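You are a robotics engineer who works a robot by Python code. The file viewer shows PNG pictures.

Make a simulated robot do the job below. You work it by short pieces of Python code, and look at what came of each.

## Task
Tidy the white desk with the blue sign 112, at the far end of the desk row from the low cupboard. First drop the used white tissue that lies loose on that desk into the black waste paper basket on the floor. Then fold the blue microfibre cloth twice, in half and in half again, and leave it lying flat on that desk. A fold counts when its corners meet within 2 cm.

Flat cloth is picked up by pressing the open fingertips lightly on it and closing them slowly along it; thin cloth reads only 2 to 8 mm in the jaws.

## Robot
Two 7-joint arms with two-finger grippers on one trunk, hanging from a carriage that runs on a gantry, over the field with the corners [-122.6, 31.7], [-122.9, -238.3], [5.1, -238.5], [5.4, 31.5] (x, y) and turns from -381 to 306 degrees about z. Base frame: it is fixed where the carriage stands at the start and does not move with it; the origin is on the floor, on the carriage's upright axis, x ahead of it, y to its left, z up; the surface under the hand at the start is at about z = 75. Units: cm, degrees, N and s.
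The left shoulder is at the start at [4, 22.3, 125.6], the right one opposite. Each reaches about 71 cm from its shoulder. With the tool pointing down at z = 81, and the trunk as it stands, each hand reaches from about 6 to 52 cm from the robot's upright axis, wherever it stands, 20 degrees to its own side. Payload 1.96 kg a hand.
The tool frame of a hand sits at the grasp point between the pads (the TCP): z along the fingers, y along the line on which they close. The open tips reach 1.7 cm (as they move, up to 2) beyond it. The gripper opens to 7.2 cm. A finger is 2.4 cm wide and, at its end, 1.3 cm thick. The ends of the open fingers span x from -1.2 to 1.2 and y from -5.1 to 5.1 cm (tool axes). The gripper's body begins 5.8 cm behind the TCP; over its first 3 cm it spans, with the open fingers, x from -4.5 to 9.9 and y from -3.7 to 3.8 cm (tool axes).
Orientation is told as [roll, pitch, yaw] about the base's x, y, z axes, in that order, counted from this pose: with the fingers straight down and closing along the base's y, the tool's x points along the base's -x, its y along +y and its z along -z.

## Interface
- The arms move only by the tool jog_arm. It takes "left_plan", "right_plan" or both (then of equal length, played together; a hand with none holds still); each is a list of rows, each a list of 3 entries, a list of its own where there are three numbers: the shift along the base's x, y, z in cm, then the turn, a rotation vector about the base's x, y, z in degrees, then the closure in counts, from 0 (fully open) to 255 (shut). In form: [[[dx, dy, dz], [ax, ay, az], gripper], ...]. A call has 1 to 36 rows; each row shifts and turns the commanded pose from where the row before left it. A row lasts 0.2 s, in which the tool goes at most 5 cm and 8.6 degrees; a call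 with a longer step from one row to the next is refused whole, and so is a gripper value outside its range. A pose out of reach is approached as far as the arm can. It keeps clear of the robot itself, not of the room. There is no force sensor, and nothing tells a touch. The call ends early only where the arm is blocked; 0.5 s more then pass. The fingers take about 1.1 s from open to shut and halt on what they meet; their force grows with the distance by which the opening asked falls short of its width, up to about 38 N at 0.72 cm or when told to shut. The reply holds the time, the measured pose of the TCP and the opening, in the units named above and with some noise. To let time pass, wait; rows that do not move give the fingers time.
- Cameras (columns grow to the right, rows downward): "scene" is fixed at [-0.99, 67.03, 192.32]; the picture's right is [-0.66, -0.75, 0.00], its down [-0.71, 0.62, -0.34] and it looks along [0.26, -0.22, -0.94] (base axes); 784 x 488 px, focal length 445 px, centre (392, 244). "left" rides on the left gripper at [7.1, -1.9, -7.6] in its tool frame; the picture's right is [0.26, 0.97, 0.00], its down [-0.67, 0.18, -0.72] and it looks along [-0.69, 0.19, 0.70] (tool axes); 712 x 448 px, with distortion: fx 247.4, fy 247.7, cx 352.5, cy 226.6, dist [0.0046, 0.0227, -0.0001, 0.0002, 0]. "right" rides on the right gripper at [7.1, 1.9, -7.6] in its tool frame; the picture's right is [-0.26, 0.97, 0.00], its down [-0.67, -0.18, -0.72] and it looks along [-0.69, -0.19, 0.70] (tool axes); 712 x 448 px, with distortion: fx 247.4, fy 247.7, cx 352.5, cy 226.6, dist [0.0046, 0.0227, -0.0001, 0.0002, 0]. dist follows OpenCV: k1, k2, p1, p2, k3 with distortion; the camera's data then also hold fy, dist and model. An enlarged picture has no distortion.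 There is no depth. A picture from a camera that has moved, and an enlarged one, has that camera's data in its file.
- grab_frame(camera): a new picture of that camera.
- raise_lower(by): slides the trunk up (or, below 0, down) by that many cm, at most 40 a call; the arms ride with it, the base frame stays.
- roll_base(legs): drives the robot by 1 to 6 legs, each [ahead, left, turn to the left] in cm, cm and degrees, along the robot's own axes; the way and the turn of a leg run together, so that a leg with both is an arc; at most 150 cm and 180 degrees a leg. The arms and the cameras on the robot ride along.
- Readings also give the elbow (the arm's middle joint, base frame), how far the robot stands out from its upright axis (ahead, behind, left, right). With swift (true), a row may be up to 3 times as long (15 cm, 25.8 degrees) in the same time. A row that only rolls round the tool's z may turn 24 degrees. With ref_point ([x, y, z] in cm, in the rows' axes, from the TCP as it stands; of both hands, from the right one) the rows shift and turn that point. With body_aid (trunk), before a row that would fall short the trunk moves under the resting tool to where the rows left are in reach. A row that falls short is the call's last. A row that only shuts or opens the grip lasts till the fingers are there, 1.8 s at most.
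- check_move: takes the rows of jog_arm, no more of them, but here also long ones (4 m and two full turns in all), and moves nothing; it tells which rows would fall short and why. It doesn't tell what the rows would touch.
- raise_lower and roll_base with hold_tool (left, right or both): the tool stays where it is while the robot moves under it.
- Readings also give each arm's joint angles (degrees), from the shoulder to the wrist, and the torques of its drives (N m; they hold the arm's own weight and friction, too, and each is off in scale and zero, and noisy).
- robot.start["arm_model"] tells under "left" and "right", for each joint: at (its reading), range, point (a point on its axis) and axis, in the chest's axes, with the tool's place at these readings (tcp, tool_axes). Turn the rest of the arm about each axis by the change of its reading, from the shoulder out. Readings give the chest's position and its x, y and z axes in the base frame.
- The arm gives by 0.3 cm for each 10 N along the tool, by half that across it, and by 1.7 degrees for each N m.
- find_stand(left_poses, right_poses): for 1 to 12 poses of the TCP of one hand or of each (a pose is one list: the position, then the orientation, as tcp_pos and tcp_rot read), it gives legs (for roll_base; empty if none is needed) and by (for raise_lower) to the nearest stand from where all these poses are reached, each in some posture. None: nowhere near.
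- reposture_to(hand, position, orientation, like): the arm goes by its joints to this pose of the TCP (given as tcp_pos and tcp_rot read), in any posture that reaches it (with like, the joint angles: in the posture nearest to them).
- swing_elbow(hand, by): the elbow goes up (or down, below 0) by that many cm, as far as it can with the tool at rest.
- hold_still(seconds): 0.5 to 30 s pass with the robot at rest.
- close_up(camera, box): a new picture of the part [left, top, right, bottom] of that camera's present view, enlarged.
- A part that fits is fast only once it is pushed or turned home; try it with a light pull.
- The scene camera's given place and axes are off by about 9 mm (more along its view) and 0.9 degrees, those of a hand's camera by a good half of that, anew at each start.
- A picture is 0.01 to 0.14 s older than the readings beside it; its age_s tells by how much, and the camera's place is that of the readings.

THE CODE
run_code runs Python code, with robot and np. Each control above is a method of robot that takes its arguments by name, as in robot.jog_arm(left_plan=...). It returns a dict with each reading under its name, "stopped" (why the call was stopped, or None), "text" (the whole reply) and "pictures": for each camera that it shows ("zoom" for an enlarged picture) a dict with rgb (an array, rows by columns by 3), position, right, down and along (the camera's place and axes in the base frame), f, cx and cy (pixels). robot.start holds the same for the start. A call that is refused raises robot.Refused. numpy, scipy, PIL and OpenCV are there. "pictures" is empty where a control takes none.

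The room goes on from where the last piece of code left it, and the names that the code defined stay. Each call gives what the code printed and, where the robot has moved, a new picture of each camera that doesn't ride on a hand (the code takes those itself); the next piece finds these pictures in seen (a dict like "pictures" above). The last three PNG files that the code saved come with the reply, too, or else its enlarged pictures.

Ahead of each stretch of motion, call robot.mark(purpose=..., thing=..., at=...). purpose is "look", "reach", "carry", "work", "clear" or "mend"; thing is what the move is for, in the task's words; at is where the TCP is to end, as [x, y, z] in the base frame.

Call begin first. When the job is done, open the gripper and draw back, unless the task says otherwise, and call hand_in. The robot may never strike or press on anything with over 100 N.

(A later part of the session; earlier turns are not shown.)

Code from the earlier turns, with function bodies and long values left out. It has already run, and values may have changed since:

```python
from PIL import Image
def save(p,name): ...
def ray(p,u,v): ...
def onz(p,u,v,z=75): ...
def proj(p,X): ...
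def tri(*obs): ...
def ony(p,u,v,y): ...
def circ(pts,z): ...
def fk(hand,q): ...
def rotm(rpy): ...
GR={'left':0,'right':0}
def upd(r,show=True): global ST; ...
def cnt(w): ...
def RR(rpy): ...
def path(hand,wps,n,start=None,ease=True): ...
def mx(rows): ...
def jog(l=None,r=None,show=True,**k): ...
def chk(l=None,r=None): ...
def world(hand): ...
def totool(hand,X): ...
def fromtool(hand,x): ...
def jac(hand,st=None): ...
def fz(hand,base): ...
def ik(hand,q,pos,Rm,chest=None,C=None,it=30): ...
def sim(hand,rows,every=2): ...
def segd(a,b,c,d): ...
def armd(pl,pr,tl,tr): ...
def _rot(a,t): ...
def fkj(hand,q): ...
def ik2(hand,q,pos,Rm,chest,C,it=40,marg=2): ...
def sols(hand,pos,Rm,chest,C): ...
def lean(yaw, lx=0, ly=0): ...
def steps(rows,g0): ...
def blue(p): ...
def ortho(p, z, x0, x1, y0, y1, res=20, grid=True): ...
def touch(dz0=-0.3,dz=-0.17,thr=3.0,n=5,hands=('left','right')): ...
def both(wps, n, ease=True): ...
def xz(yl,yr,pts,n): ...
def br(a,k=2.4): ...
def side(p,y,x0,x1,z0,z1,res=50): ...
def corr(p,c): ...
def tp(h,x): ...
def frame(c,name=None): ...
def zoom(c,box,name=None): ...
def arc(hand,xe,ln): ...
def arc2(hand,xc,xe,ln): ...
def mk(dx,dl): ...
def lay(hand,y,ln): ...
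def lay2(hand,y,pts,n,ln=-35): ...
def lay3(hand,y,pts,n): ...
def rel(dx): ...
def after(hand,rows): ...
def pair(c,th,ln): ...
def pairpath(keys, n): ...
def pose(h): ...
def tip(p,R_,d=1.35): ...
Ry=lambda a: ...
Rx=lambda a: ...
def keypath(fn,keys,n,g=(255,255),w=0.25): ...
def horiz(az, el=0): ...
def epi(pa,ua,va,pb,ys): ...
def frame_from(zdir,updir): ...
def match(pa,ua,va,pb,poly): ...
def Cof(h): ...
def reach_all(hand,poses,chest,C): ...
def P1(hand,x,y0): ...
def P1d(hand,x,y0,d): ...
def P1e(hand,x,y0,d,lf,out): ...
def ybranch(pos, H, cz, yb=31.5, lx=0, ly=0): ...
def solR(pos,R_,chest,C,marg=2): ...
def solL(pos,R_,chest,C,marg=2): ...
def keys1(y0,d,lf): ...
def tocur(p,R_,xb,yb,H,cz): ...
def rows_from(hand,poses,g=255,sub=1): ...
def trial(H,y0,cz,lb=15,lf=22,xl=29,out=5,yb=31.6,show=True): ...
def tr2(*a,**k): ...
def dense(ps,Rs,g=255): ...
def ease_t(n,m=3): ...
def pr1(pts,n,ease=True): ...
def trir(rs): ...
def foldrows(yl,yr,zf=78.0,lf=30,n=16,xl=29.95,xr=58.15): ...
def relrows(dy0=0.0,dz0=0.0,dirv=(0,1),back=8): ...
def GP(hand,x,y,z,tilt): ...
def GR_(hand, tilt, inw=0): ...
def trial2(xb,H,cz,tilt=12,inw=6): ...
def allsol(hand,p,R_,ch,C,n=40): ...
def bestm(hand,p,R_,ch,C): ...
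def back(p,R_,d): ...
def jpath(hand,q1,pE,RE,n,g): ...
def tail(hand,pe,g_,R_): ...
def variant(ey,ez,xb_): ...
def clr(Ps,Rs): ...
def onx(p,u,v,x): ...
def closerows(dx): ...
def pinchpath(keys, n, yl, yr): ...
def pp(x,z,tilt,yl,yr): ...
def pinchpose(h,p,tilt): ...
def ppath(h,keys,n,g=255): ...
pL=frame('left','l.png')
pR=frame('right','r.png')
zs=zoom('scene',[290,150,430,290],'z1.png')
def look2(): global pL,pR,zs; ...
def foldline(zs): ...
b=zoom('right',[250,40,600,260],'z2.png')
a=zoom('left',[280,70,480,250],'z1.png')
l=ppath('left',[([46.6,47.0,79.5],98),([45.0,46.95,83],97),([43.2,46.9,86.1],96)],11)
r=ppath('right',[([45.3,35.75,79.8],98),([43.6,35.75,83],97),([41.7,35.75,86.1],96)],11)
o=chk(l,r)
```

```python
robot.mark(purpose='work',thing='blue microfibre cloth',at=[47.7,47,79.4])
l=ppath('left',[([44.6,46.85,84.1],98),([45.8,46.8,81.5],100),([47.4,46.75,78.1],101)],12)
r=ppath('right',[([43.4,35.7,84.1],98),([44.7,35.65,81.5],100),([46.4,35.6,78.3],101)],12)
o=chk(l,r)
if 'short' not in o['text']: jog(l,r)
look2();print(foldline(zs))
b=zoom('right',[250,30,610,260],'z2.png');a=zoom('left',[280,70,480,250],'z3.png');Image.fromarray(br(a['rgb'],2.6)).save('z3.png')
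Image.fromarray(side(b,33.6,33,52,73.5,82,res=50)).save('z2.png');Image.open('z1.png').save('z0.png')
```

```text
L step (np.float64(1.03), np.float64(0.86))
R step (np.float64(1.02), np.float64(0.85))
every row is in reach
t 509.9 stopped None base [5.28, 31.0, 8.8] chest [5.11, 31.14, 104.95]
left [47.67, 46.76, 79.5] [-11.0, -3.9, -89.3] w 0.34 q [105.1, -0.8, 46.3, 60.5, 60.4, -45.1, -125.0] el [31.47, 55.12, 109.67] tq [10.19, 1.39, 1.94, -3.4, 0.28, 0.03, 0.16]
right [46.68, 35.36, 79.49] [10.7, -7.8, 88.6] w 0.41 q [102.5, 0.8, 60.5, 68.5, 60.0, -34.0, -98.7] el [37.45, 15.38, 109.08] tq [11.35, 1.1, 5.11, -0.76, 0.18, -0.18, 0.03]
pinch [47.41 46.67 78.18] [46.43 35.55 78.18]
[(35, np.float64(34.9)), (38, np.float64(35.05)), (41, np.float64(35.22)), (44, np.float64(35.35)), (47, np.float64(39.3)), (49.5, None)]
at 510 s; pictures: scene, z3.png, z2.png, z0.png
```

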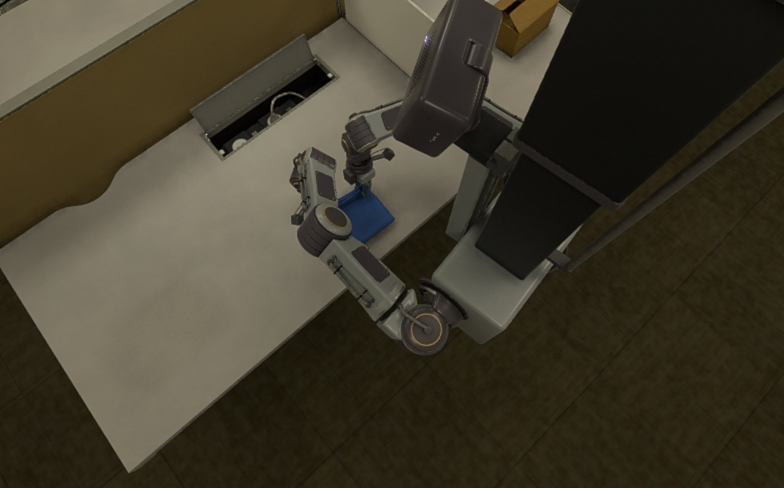

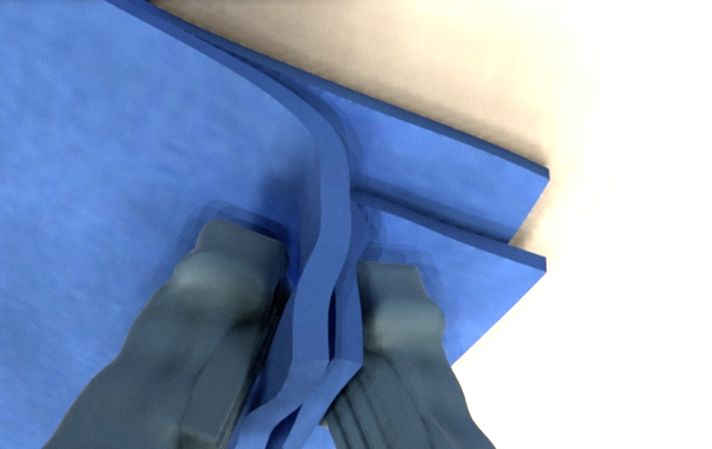

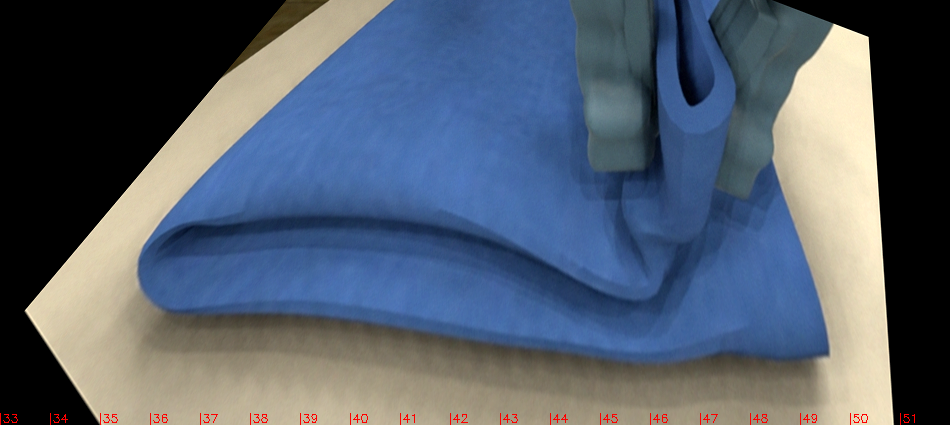

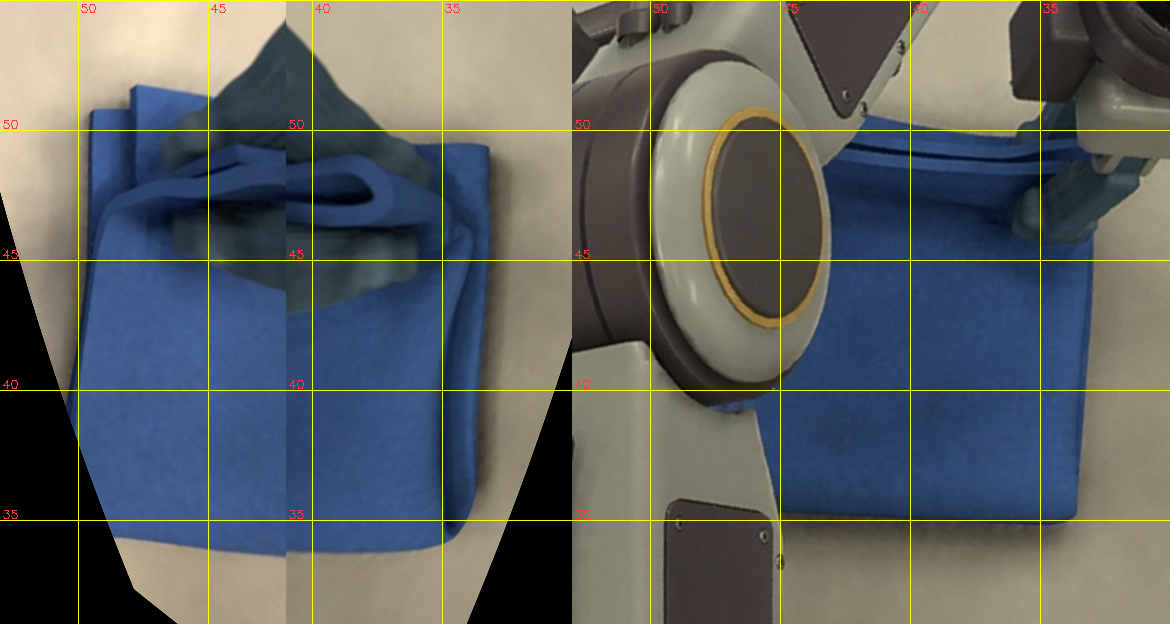

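```python
def rel2(k):
    rows=[]
    for w,dx,dz,ro in ((1.2,.3,.1,-1.5),(2.0,.35,.1,-1.5),(2.8,.35,.1,-1.5),(3.6,.35,.1,-1.5),(4.4,.35,.15,-1.5),(5.2,.3,.25,-1),(6.0,.2,.5,-1),(6.0,0,1.1,0),(6.0,0,1.8,0),(6.0,0,2.0,0),(6.0,0,1.5,0),(6.0,0,0.7,0)):
        rows.append([[dx*k,0,dz],[0,ro,0],cnt(w)])
    return rows
l=rel2(1.0);r=rel2(0.7);o=chk(l,r)
robot.mark(purpose='clear',thing='blue microfibre cloth',at=[49.9,46.8,87.9])
if 'short' not in o['text']: jog(l,r)
look2();print(foldline(zs))
```

```text
L step (np.float64(2.0), np.float64(1.5))
R step (np.float64(2.0), np.float64(1.5))
every row is in reach
t 512.8 stopped None base [5.28, 31.0, 8.8] chest [5.18, 31.35, 104.83]
left [49.76, 46.9, 87.48] [-1.4, -4.3, -90.2] w 5.93 q [116.3, 3.5, 52.2, 66.6, 63.5, -41.5, -124.3] el [29.95, 56.9, 114.95] tq [9.85, 0.8, 2.5, -3.89, -0.1, -0.16, 0.06]
right [48.13, 35.19, 87.95] [1.6, -8.0, 89.8] w 5.96 q [114.2, 3.8, 65.8, 75.3, 65.5, -31.8, -96.7] el [36.36, 14.24, 114.48] tq [11.63, 0.89, 5.63, -1.99, -0.03, -0.21, -0.01]
pinch [49.73 46.8  86.13] [48.09 35.38 86.61]
[(35, np.float64(34.9)), (38, np.float64(35.02)), (41, np.float64(35.22)), (44, np.float64(35.35)), (47, np.float64(39.5)), (49.5, None)]
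at 513 s; pictures: scene, l.png, r.png, z1.png
```

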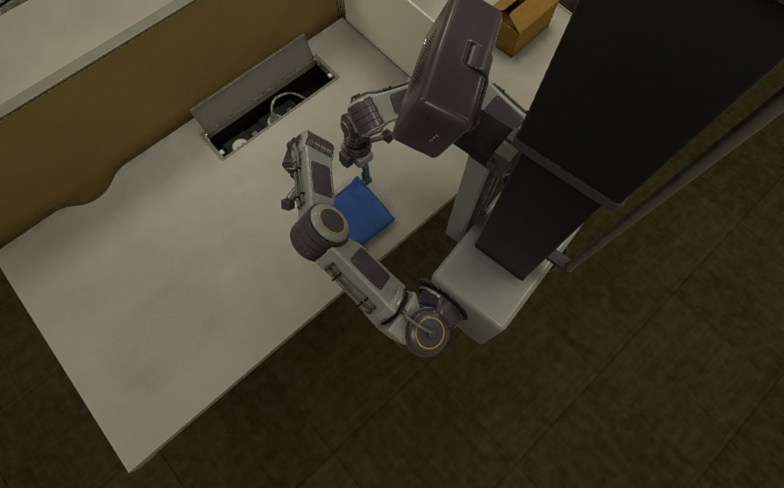

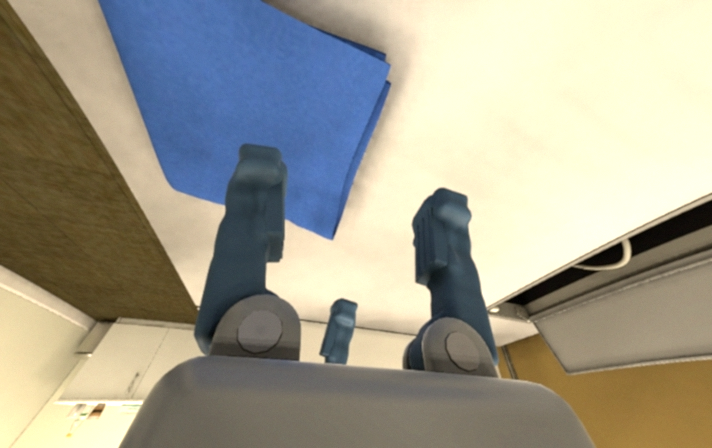

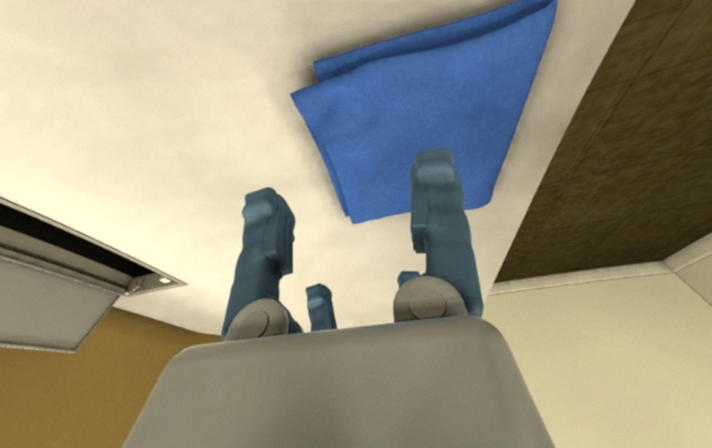

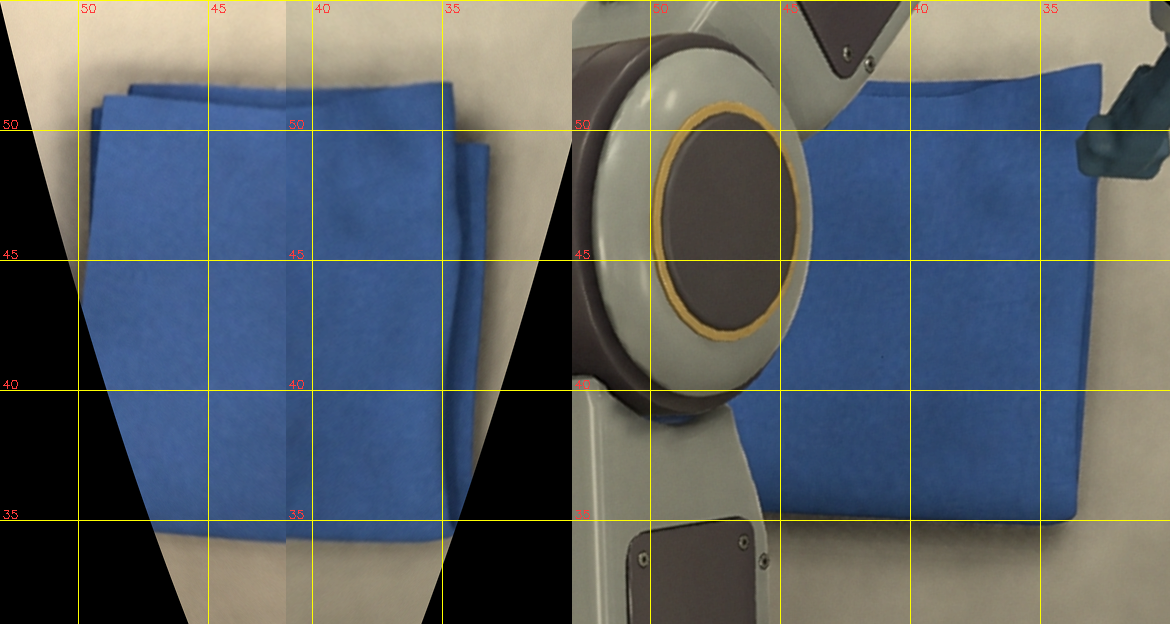

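```python
b=zoom('right',[260,30,400,130],'z1.png');Image.fromarray(br(b['rgb'],2.2)).save('z1.png')
a=zoom('left',[330,20,430,110],'z2.png');Image.fromarray(br(a['rgb'],2.4)).save('z2.png')
c=zoom('scene',[335,165,405,245],'z3.png');Image.fromarray(br(c['rgb'],2.0)).save('z3.png')
```

```text
at 513 s; pictures: z1.png, z2.png, z3.png
```

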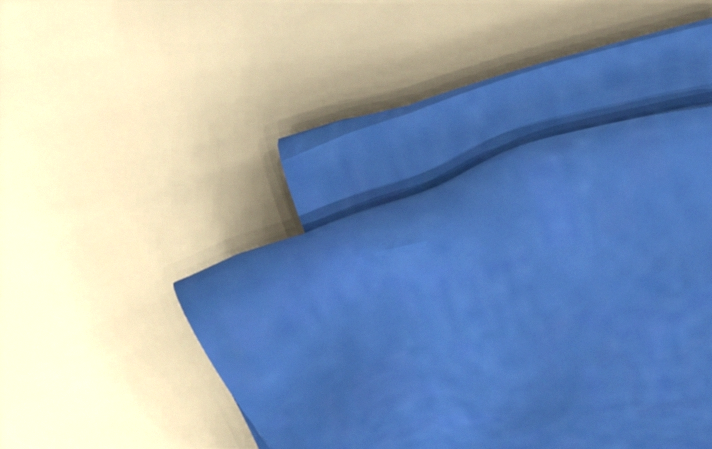

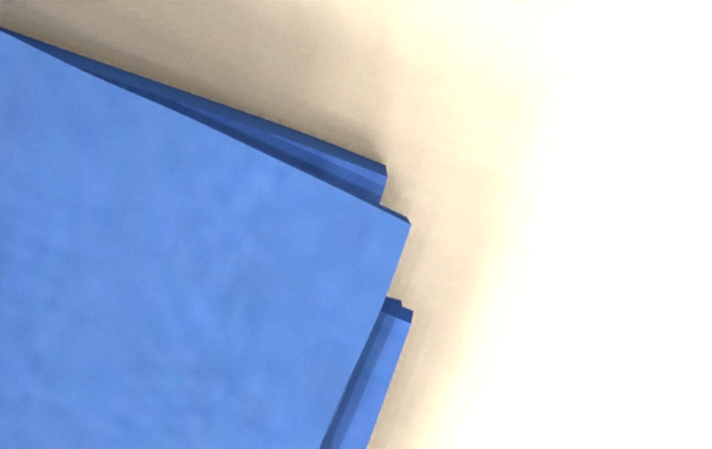

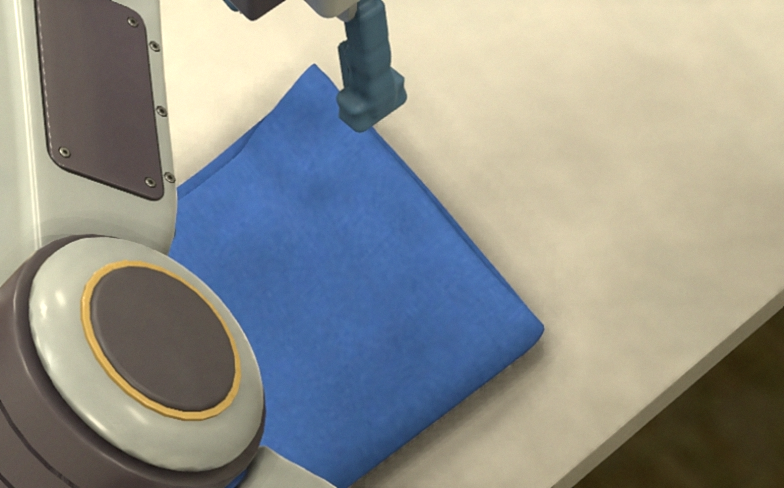

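```python
print('NC',tri((b,174,286),(c,315,64),(pL,332,239)),tri((b,174,286),(c,315,64)),tri((b,174,286),(pL,332,239)))
for z in (75.5,75.8,76.1):print('FC',onz(b,279,145,z))
print('F0',onz(a,387,175,75.3),'N0',tri((a,410,222),(pR,352,223)),onz(a,410,222,76.4),'N1',onz(a,412,320,76.1),'F1',onz(a,401,305,75.8))
print(tri((a,412,320),(pR,346,216)))
Image.fromarray(side(b,33.4,43,54,73.5,82,res=70)).save('z2.png')
```

```text
NC (array([50.94, 33.53, 78.69]), [0.03, 0.1, 0.09]) (array([51.  , 33.53, 78.66]), [0.06, 0.06]) (array([50.9 , 33.51, 78.66]), [0.04, 0.04])
FC [49.45 33.31 75.5 ]
FC [49.4  33.21 75.8 ]
FC [49.35 33.12 76.1 ]
F0 [50.96 49.32 75.3 ] N0 (array([51.14, 49.36, 76.98]), [0.01, 0.01]) [51.25 49.21 76.4 ] N1 [51.73 48.08 76.1 ] F1 [51.58 48.12 75.8 ]
(array([51.58, 48.28, 76.67]), [0.05, 0.05])
at 513 s; pictures: z2.png
```

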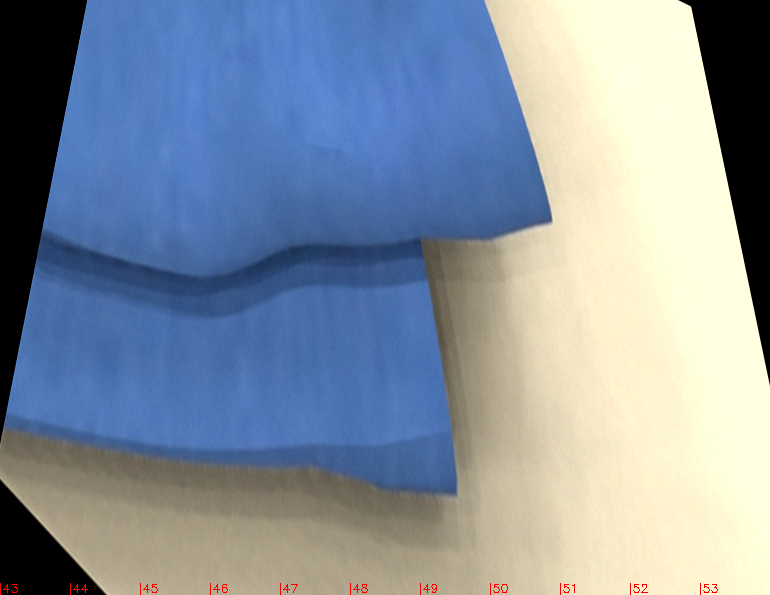

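```python
robot.mark(purpose='work',thing='blue microfibre cloth',at=[47.0,35.4,78.5])
g=cnt(5.0)
r=steps(path('right',[([47.2,35.4,83.5],lean(90,0,-2),g),([47.0,35.4,81.3],lean(90,0,0),g),([47.05,35.4,78.45],lean(90,0,0),g)],14),GR['right'])
l=path('left',[([47,52,91],None,None),([39,66,95],lean(-80,0,0),None)],14)
o=chk(l,r)
if 'short' not in o['text']:
    jog(l,r)
    b=zoom('right',[230,60,560,280],'z1.png');Image.fromarray(br(b['rgb'],2.2)).save('z1.png')
    robot.mark(purpose='clear',thing='blue microfibre cloth',at=[46,34,86])
    jog(None,path('right',[([47.05,35.4,82],None,None),([46,33.5,86],lean(90,0,-12),None)],9))
    b=zoom('right',[230,30,600,260],'z2.png');Image.fromarray(br(b['rgb'],2.2)).save('z2.png')
    zs=zoom('scene',[305,165,415,275],'z3.png');Image.fromarray(ortho(zs,75.6,31,55,30,53,res=26)).save('z3.png')
```

```text
L step (np.float64(2.17), np.float64(1.43))
R step (np.float64(0.88), np.float64(1.19))
every row is in reach
t 515.9 stopped None base [5.28, 31.0, 8.8] chest [5.18, 31.35, 104.81]
left [39.12, 66.09, 95.22] [0.0, 0.1, -79.8] w 5.93 q [146.9, 36.7, 35.0, 100.4, 69.1, -39.2, -128.9] el [17.2, 69.86, 121.71] tq [7.28, -6.54, 3.28, -4.16, 0.08, -0.06, 0.05]
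right [47.07, 35.44, 78.53] [0.1, -0.2, 89.9] w 4.93 q [104.5, -4.7, 57.6, 71.6, 61.7, -23.9, -93.2] el [36.6, 17.73, 109.93] tq [10.96, 0.78, 4.44, -1.31, -0.01, 0.07, 0.02]
t 518.1 stopped None base [5.28, 31.0, 8.8] chest [5.12, 31.06, 104.8]
left [39.13, 66.04, 95.22] [0.0, 0.1, -79.8] w 5.93 q [146.9, 36.6, 35.1, 100.3, 69.2, -39.3, -129.0] el [17.62, 70.03, 121.76] tq [7.34, -6.37, 3.57, -3.35, 0.0, 0.0, 0.13]
right [45.96, 33.61, 86.01] [-0.3, -11.9, 90.1] w 4.93 q [112.3, 13.9, 68.3, 91.6, 60.6, -21.5, -90.2] el [36.79, 9.38, 113.59] tq [10.29, 0.82, 7.38, -1.01, -0.24, -0.18, -0.02]
at 518 s; pictures: scene, z1.png, z2.png, z3.png
```

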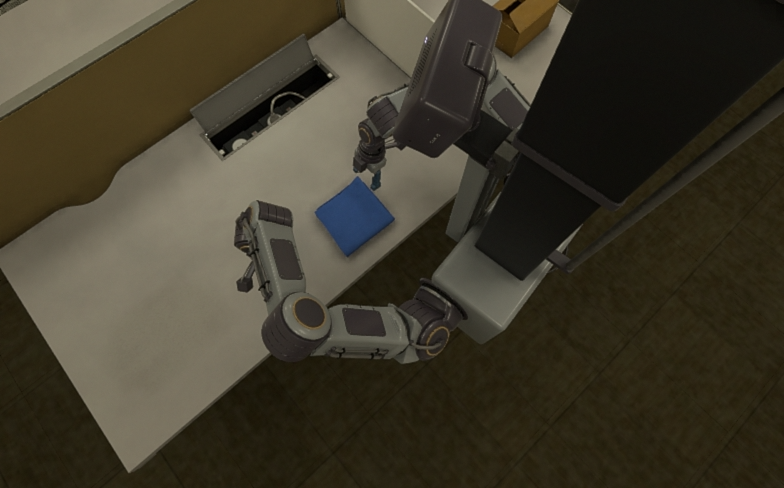

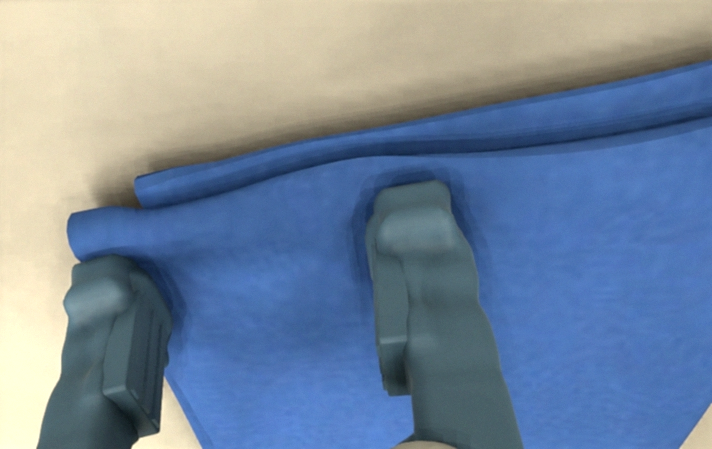

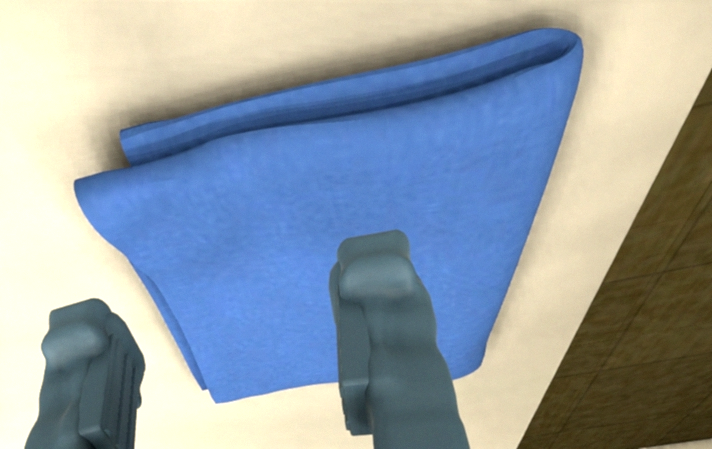

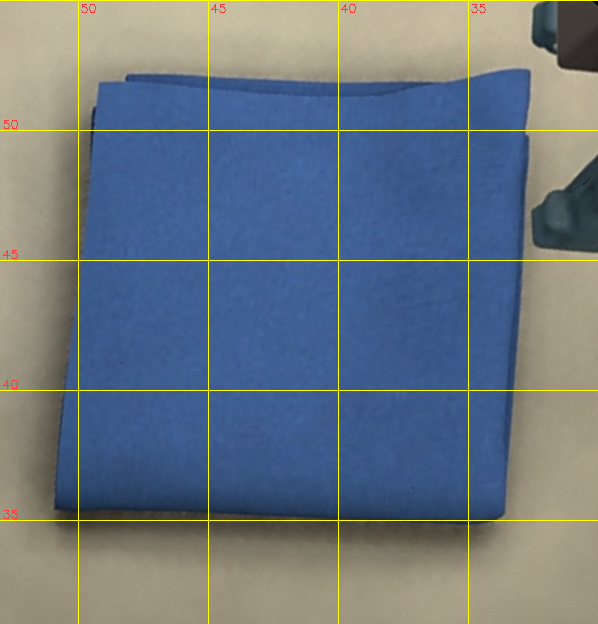

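```python
pL=frame('left','l.png');pR=frame('right','r.png')
Image.fromarray(br(pL['rgb'],1.6)).save('l.png')
c=zoom('scene',[310,170,400,260],'z3.png');Image.fromarray(br(c['rgb'],2.0)).save('z3.png')
u0=proj(pL,[50,42,76]);print(u0)
a=zoom('left',[int(u0[0]-110),int(u0[1]-70),int(u0[0]+50),int(u0[1]+50)],'z2.png');Image.fromarray(br(a['rgb'],2.2)).save('z2.png')
```

```text
[350.77 250.6 ]
at 518 s; pictures: l.png, z3.png, z2.png
```

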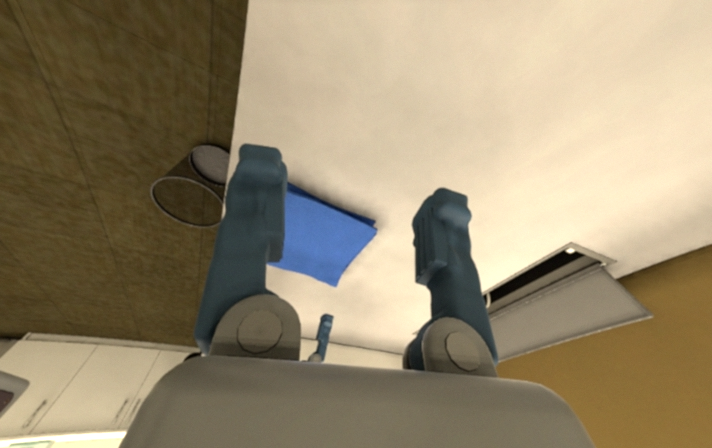

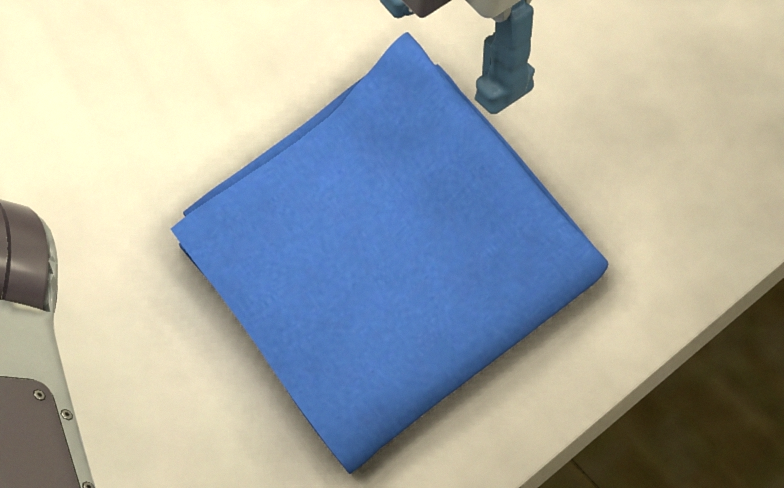

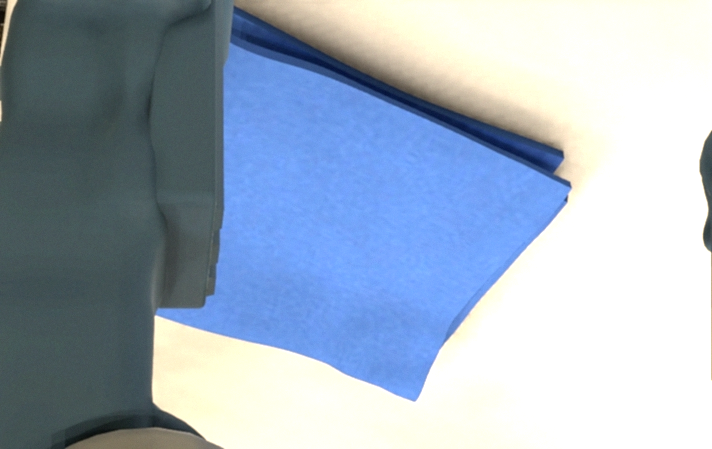

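```python
N0=tri((a,571,188),(c,171,230),(b,216,403));print('N0',N0,tri((a,571,188),(b,216,403)))
print('N1',tri((c,183,213),(b,203,390)),tri((a,568,202),(b,203,390)))
print('F0',tri((a,564,157),(c,179,245)),onz(a,564,157,75.3),onz(c,179,245,75.3))
print('NC',tri((b,74,184),(c,406,33)),tri((b,74,184),(a,416,400)))
print('FC',tri((b,120,135),(c,438,64)))
print('fold crease end',tri((b,582,42),(c,608,265)),'fold loose end',tri((b,483,362),(c,351,473)))
Image.fromarray(side(b,33.3,33,53,73.5,82,res=45)).save('z2.png')
```

```text
N0 (array([51.09, 49.35, 76.99]), [0.09, 0.08, 0.05]) (array([51.08, 49.27, 76.99]), [0.04, 0.04])
N1 (array([51.63, 48.31, 76.56]), [0.01, 0.01]) (array([51.57, 48.17, 76.64]), [0.02, 0.02])
F0 (array([50.79, 49.43, 75.51]), [0.05, 0.05]) [50.84 49.26 75.3 ] [50.94 49.4  75.3 ]
NC (array([51.26, 33.32, 77.58]), [0.09, 0.09]) (array([51.04, 33.11, 77.96]), [0.07, 0.07])
FC (array([49.41, 32.86, 76.26]), [0.02, 0.02])
fold crease end (array([34.93, 34.01, 76.33]), [0.09, 0.09]) fold loose end (array([35.26, 50.98, 76.33]), [0.12, 0.12])
at 518 s; pictures: z2.png
```

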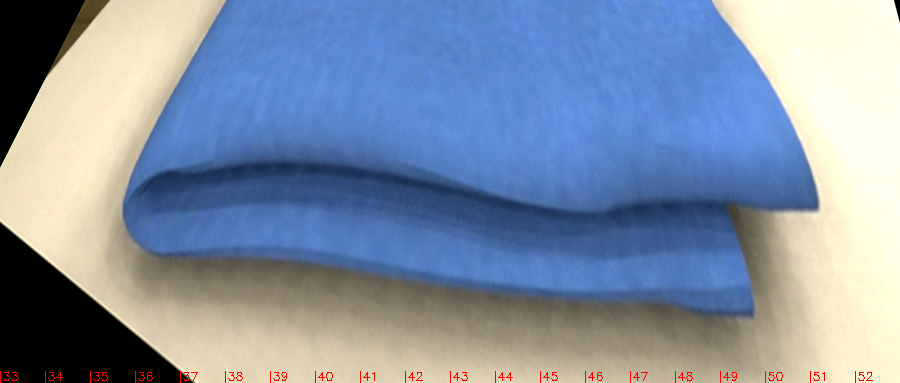

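```python
robot.mark(purpose='clear',thing='blue microfibre cloth',at=[38,17,97])
r=steps(path('right',[([44,28,91],None,0),([38,17,97],lean(80,0,-8),0)],11),GR['right'])
l=[[[0,0,0],[0,0,0],0] for _ in range(11)]
o=chk(l,r)
if 'short' not in o['text']: jog(l,r)
zs=zoom('scene',[310,170,400,260],'z3.png');Image.fromarray(ortho(zs,76.3,31,55,30,53,res=26)).save('z3.png')
pL=frame('left','l.png');pR=frame('right','r.png')
for nm,p in (('left',pL),('right',pR)):print(nm,proj(p,[7,-14,2]))
u=proj(pL,[7,-14,8]);zb=zoom('left',[int(u[0]-55),int(u[1]-40),int(u[0]+45),int(u[1]+55)],'z2.png');Image.fromarray(br(zb['rgb'],2.2)).save('z2.png')
Image.fromarray(br(pR['rgb'],1.5)).save('r.png')
```

```text
L step (np.float64(0.0), np.float64(0.0))
R step (np.float64(2.74), np.float64(2.11))
every row is in reach
t 520.7 stopped None base [5.28, 31.0, 8.8] chest [5.19, 31.16, 104.87]
left [39.14, 66.05, 95.22] [0.0, 0.1, -79.8] w 7.19 q [146.8, 36.7, 35.1, 100.4, 69.0, -39.1, -128.9] el [17.46, 70.04, 121.69] tq [7.15, -6.59, 3.48, -3.81, -0.04, -0.04, 0.08]
right [37.93, 16.98, 97.09] [1.5, -8.3, 79.7] w 7.14 q [144.9, 47.3, 63.3, 127.0, 71.4, -38.3, -81.1] el [27.13, -5.72, 120.04] tq [7.4, -2.3, 6.03, -1.61, 0.02, -0.13, 0.06]
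left [219.68 169.17]
right [  504.61 -1438.49]
at 521 s; pictures: scene, l.png, z2.png, r.png
```

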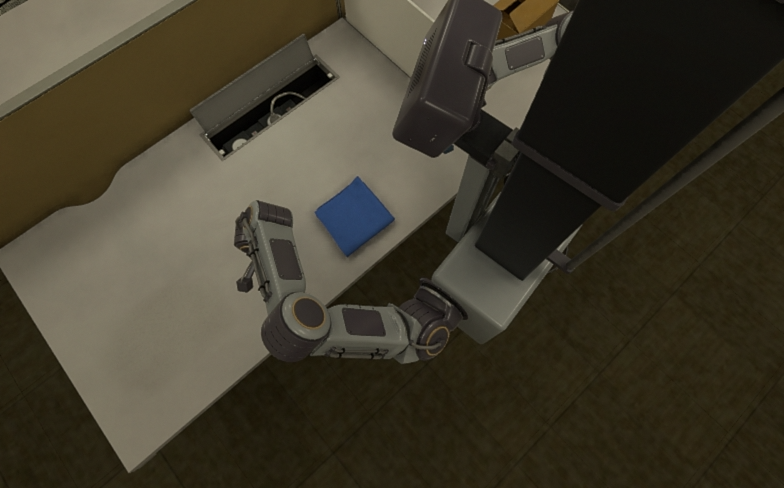

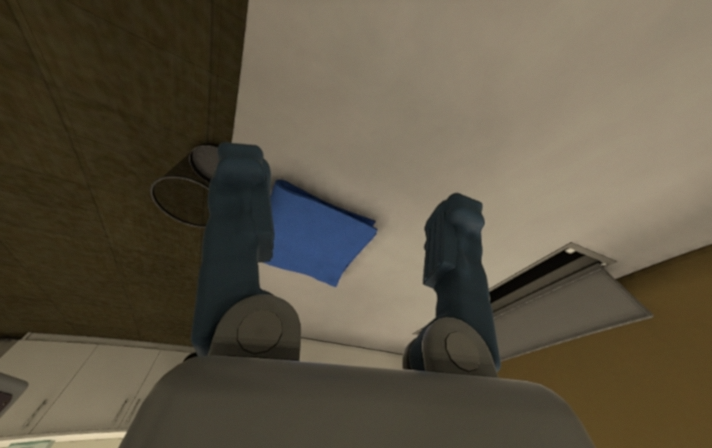

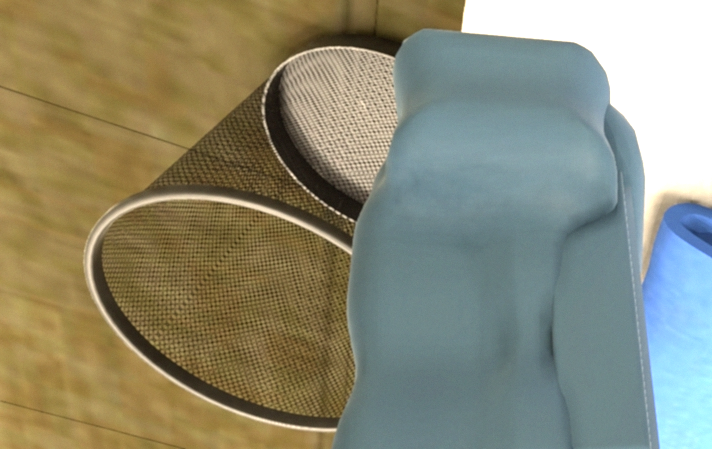

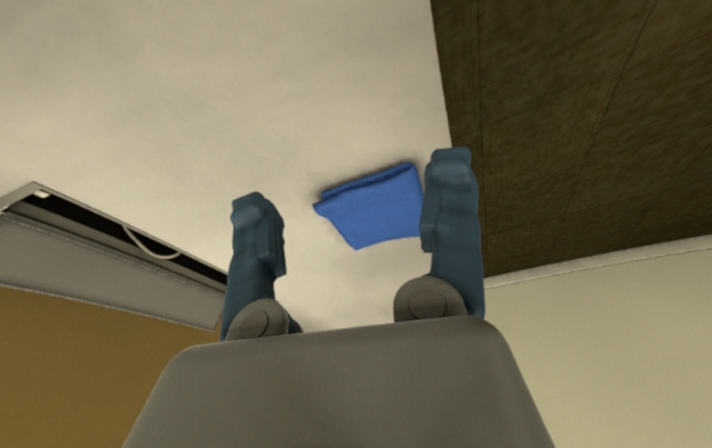

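```python
b=zoom('right',[300,150,430,260],'z1.png');Image.fromarray(br(b['rgb'],2.2)).save('z1.png')
a=zoom('left',[262,170,392,292],'z2.png');Image.fromarray(br(a['rgb'],2.2)).save('z2.png')
Image.open('z3.png').save('z4.png')
```

```text
at 521 s; pictures: z1.png, z2.png, z4.png
```

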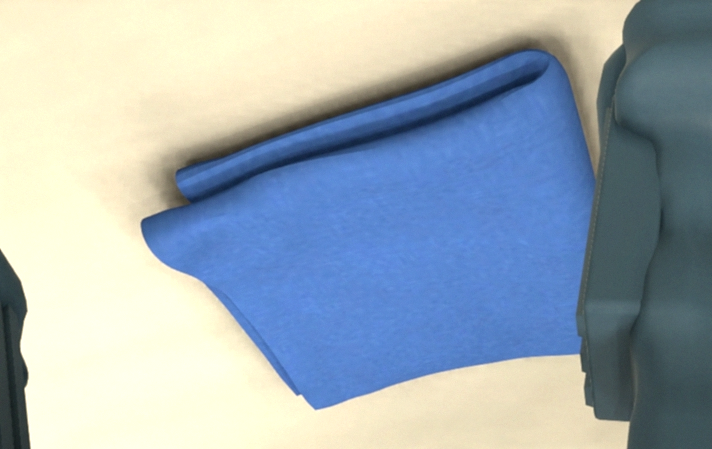

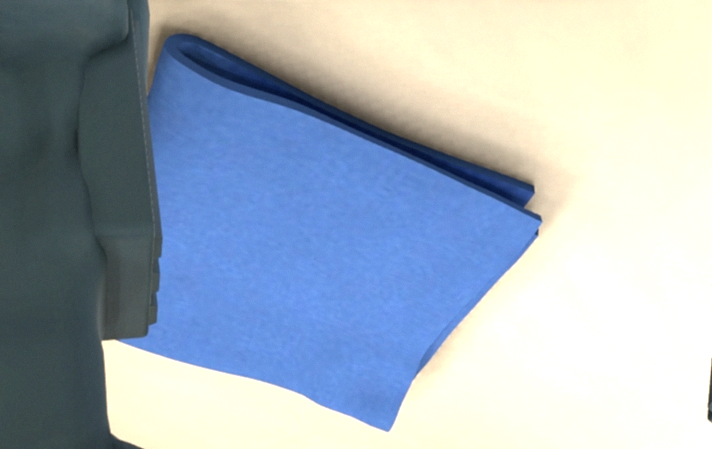

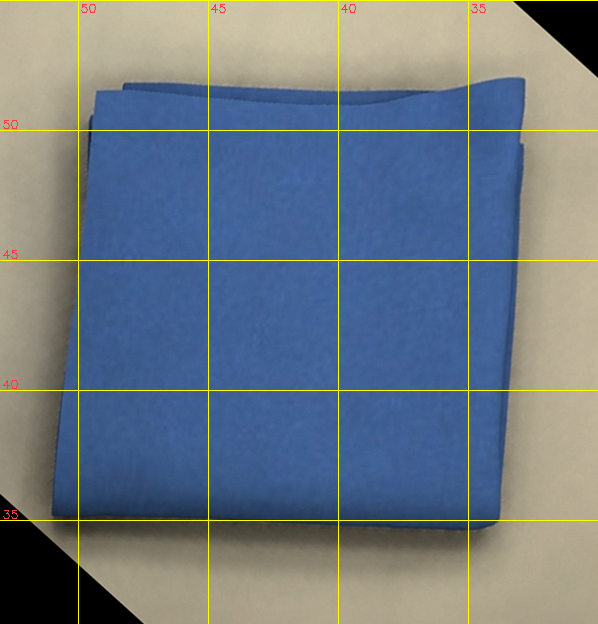

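Request:
hand_in()

```text
Handed in.
```

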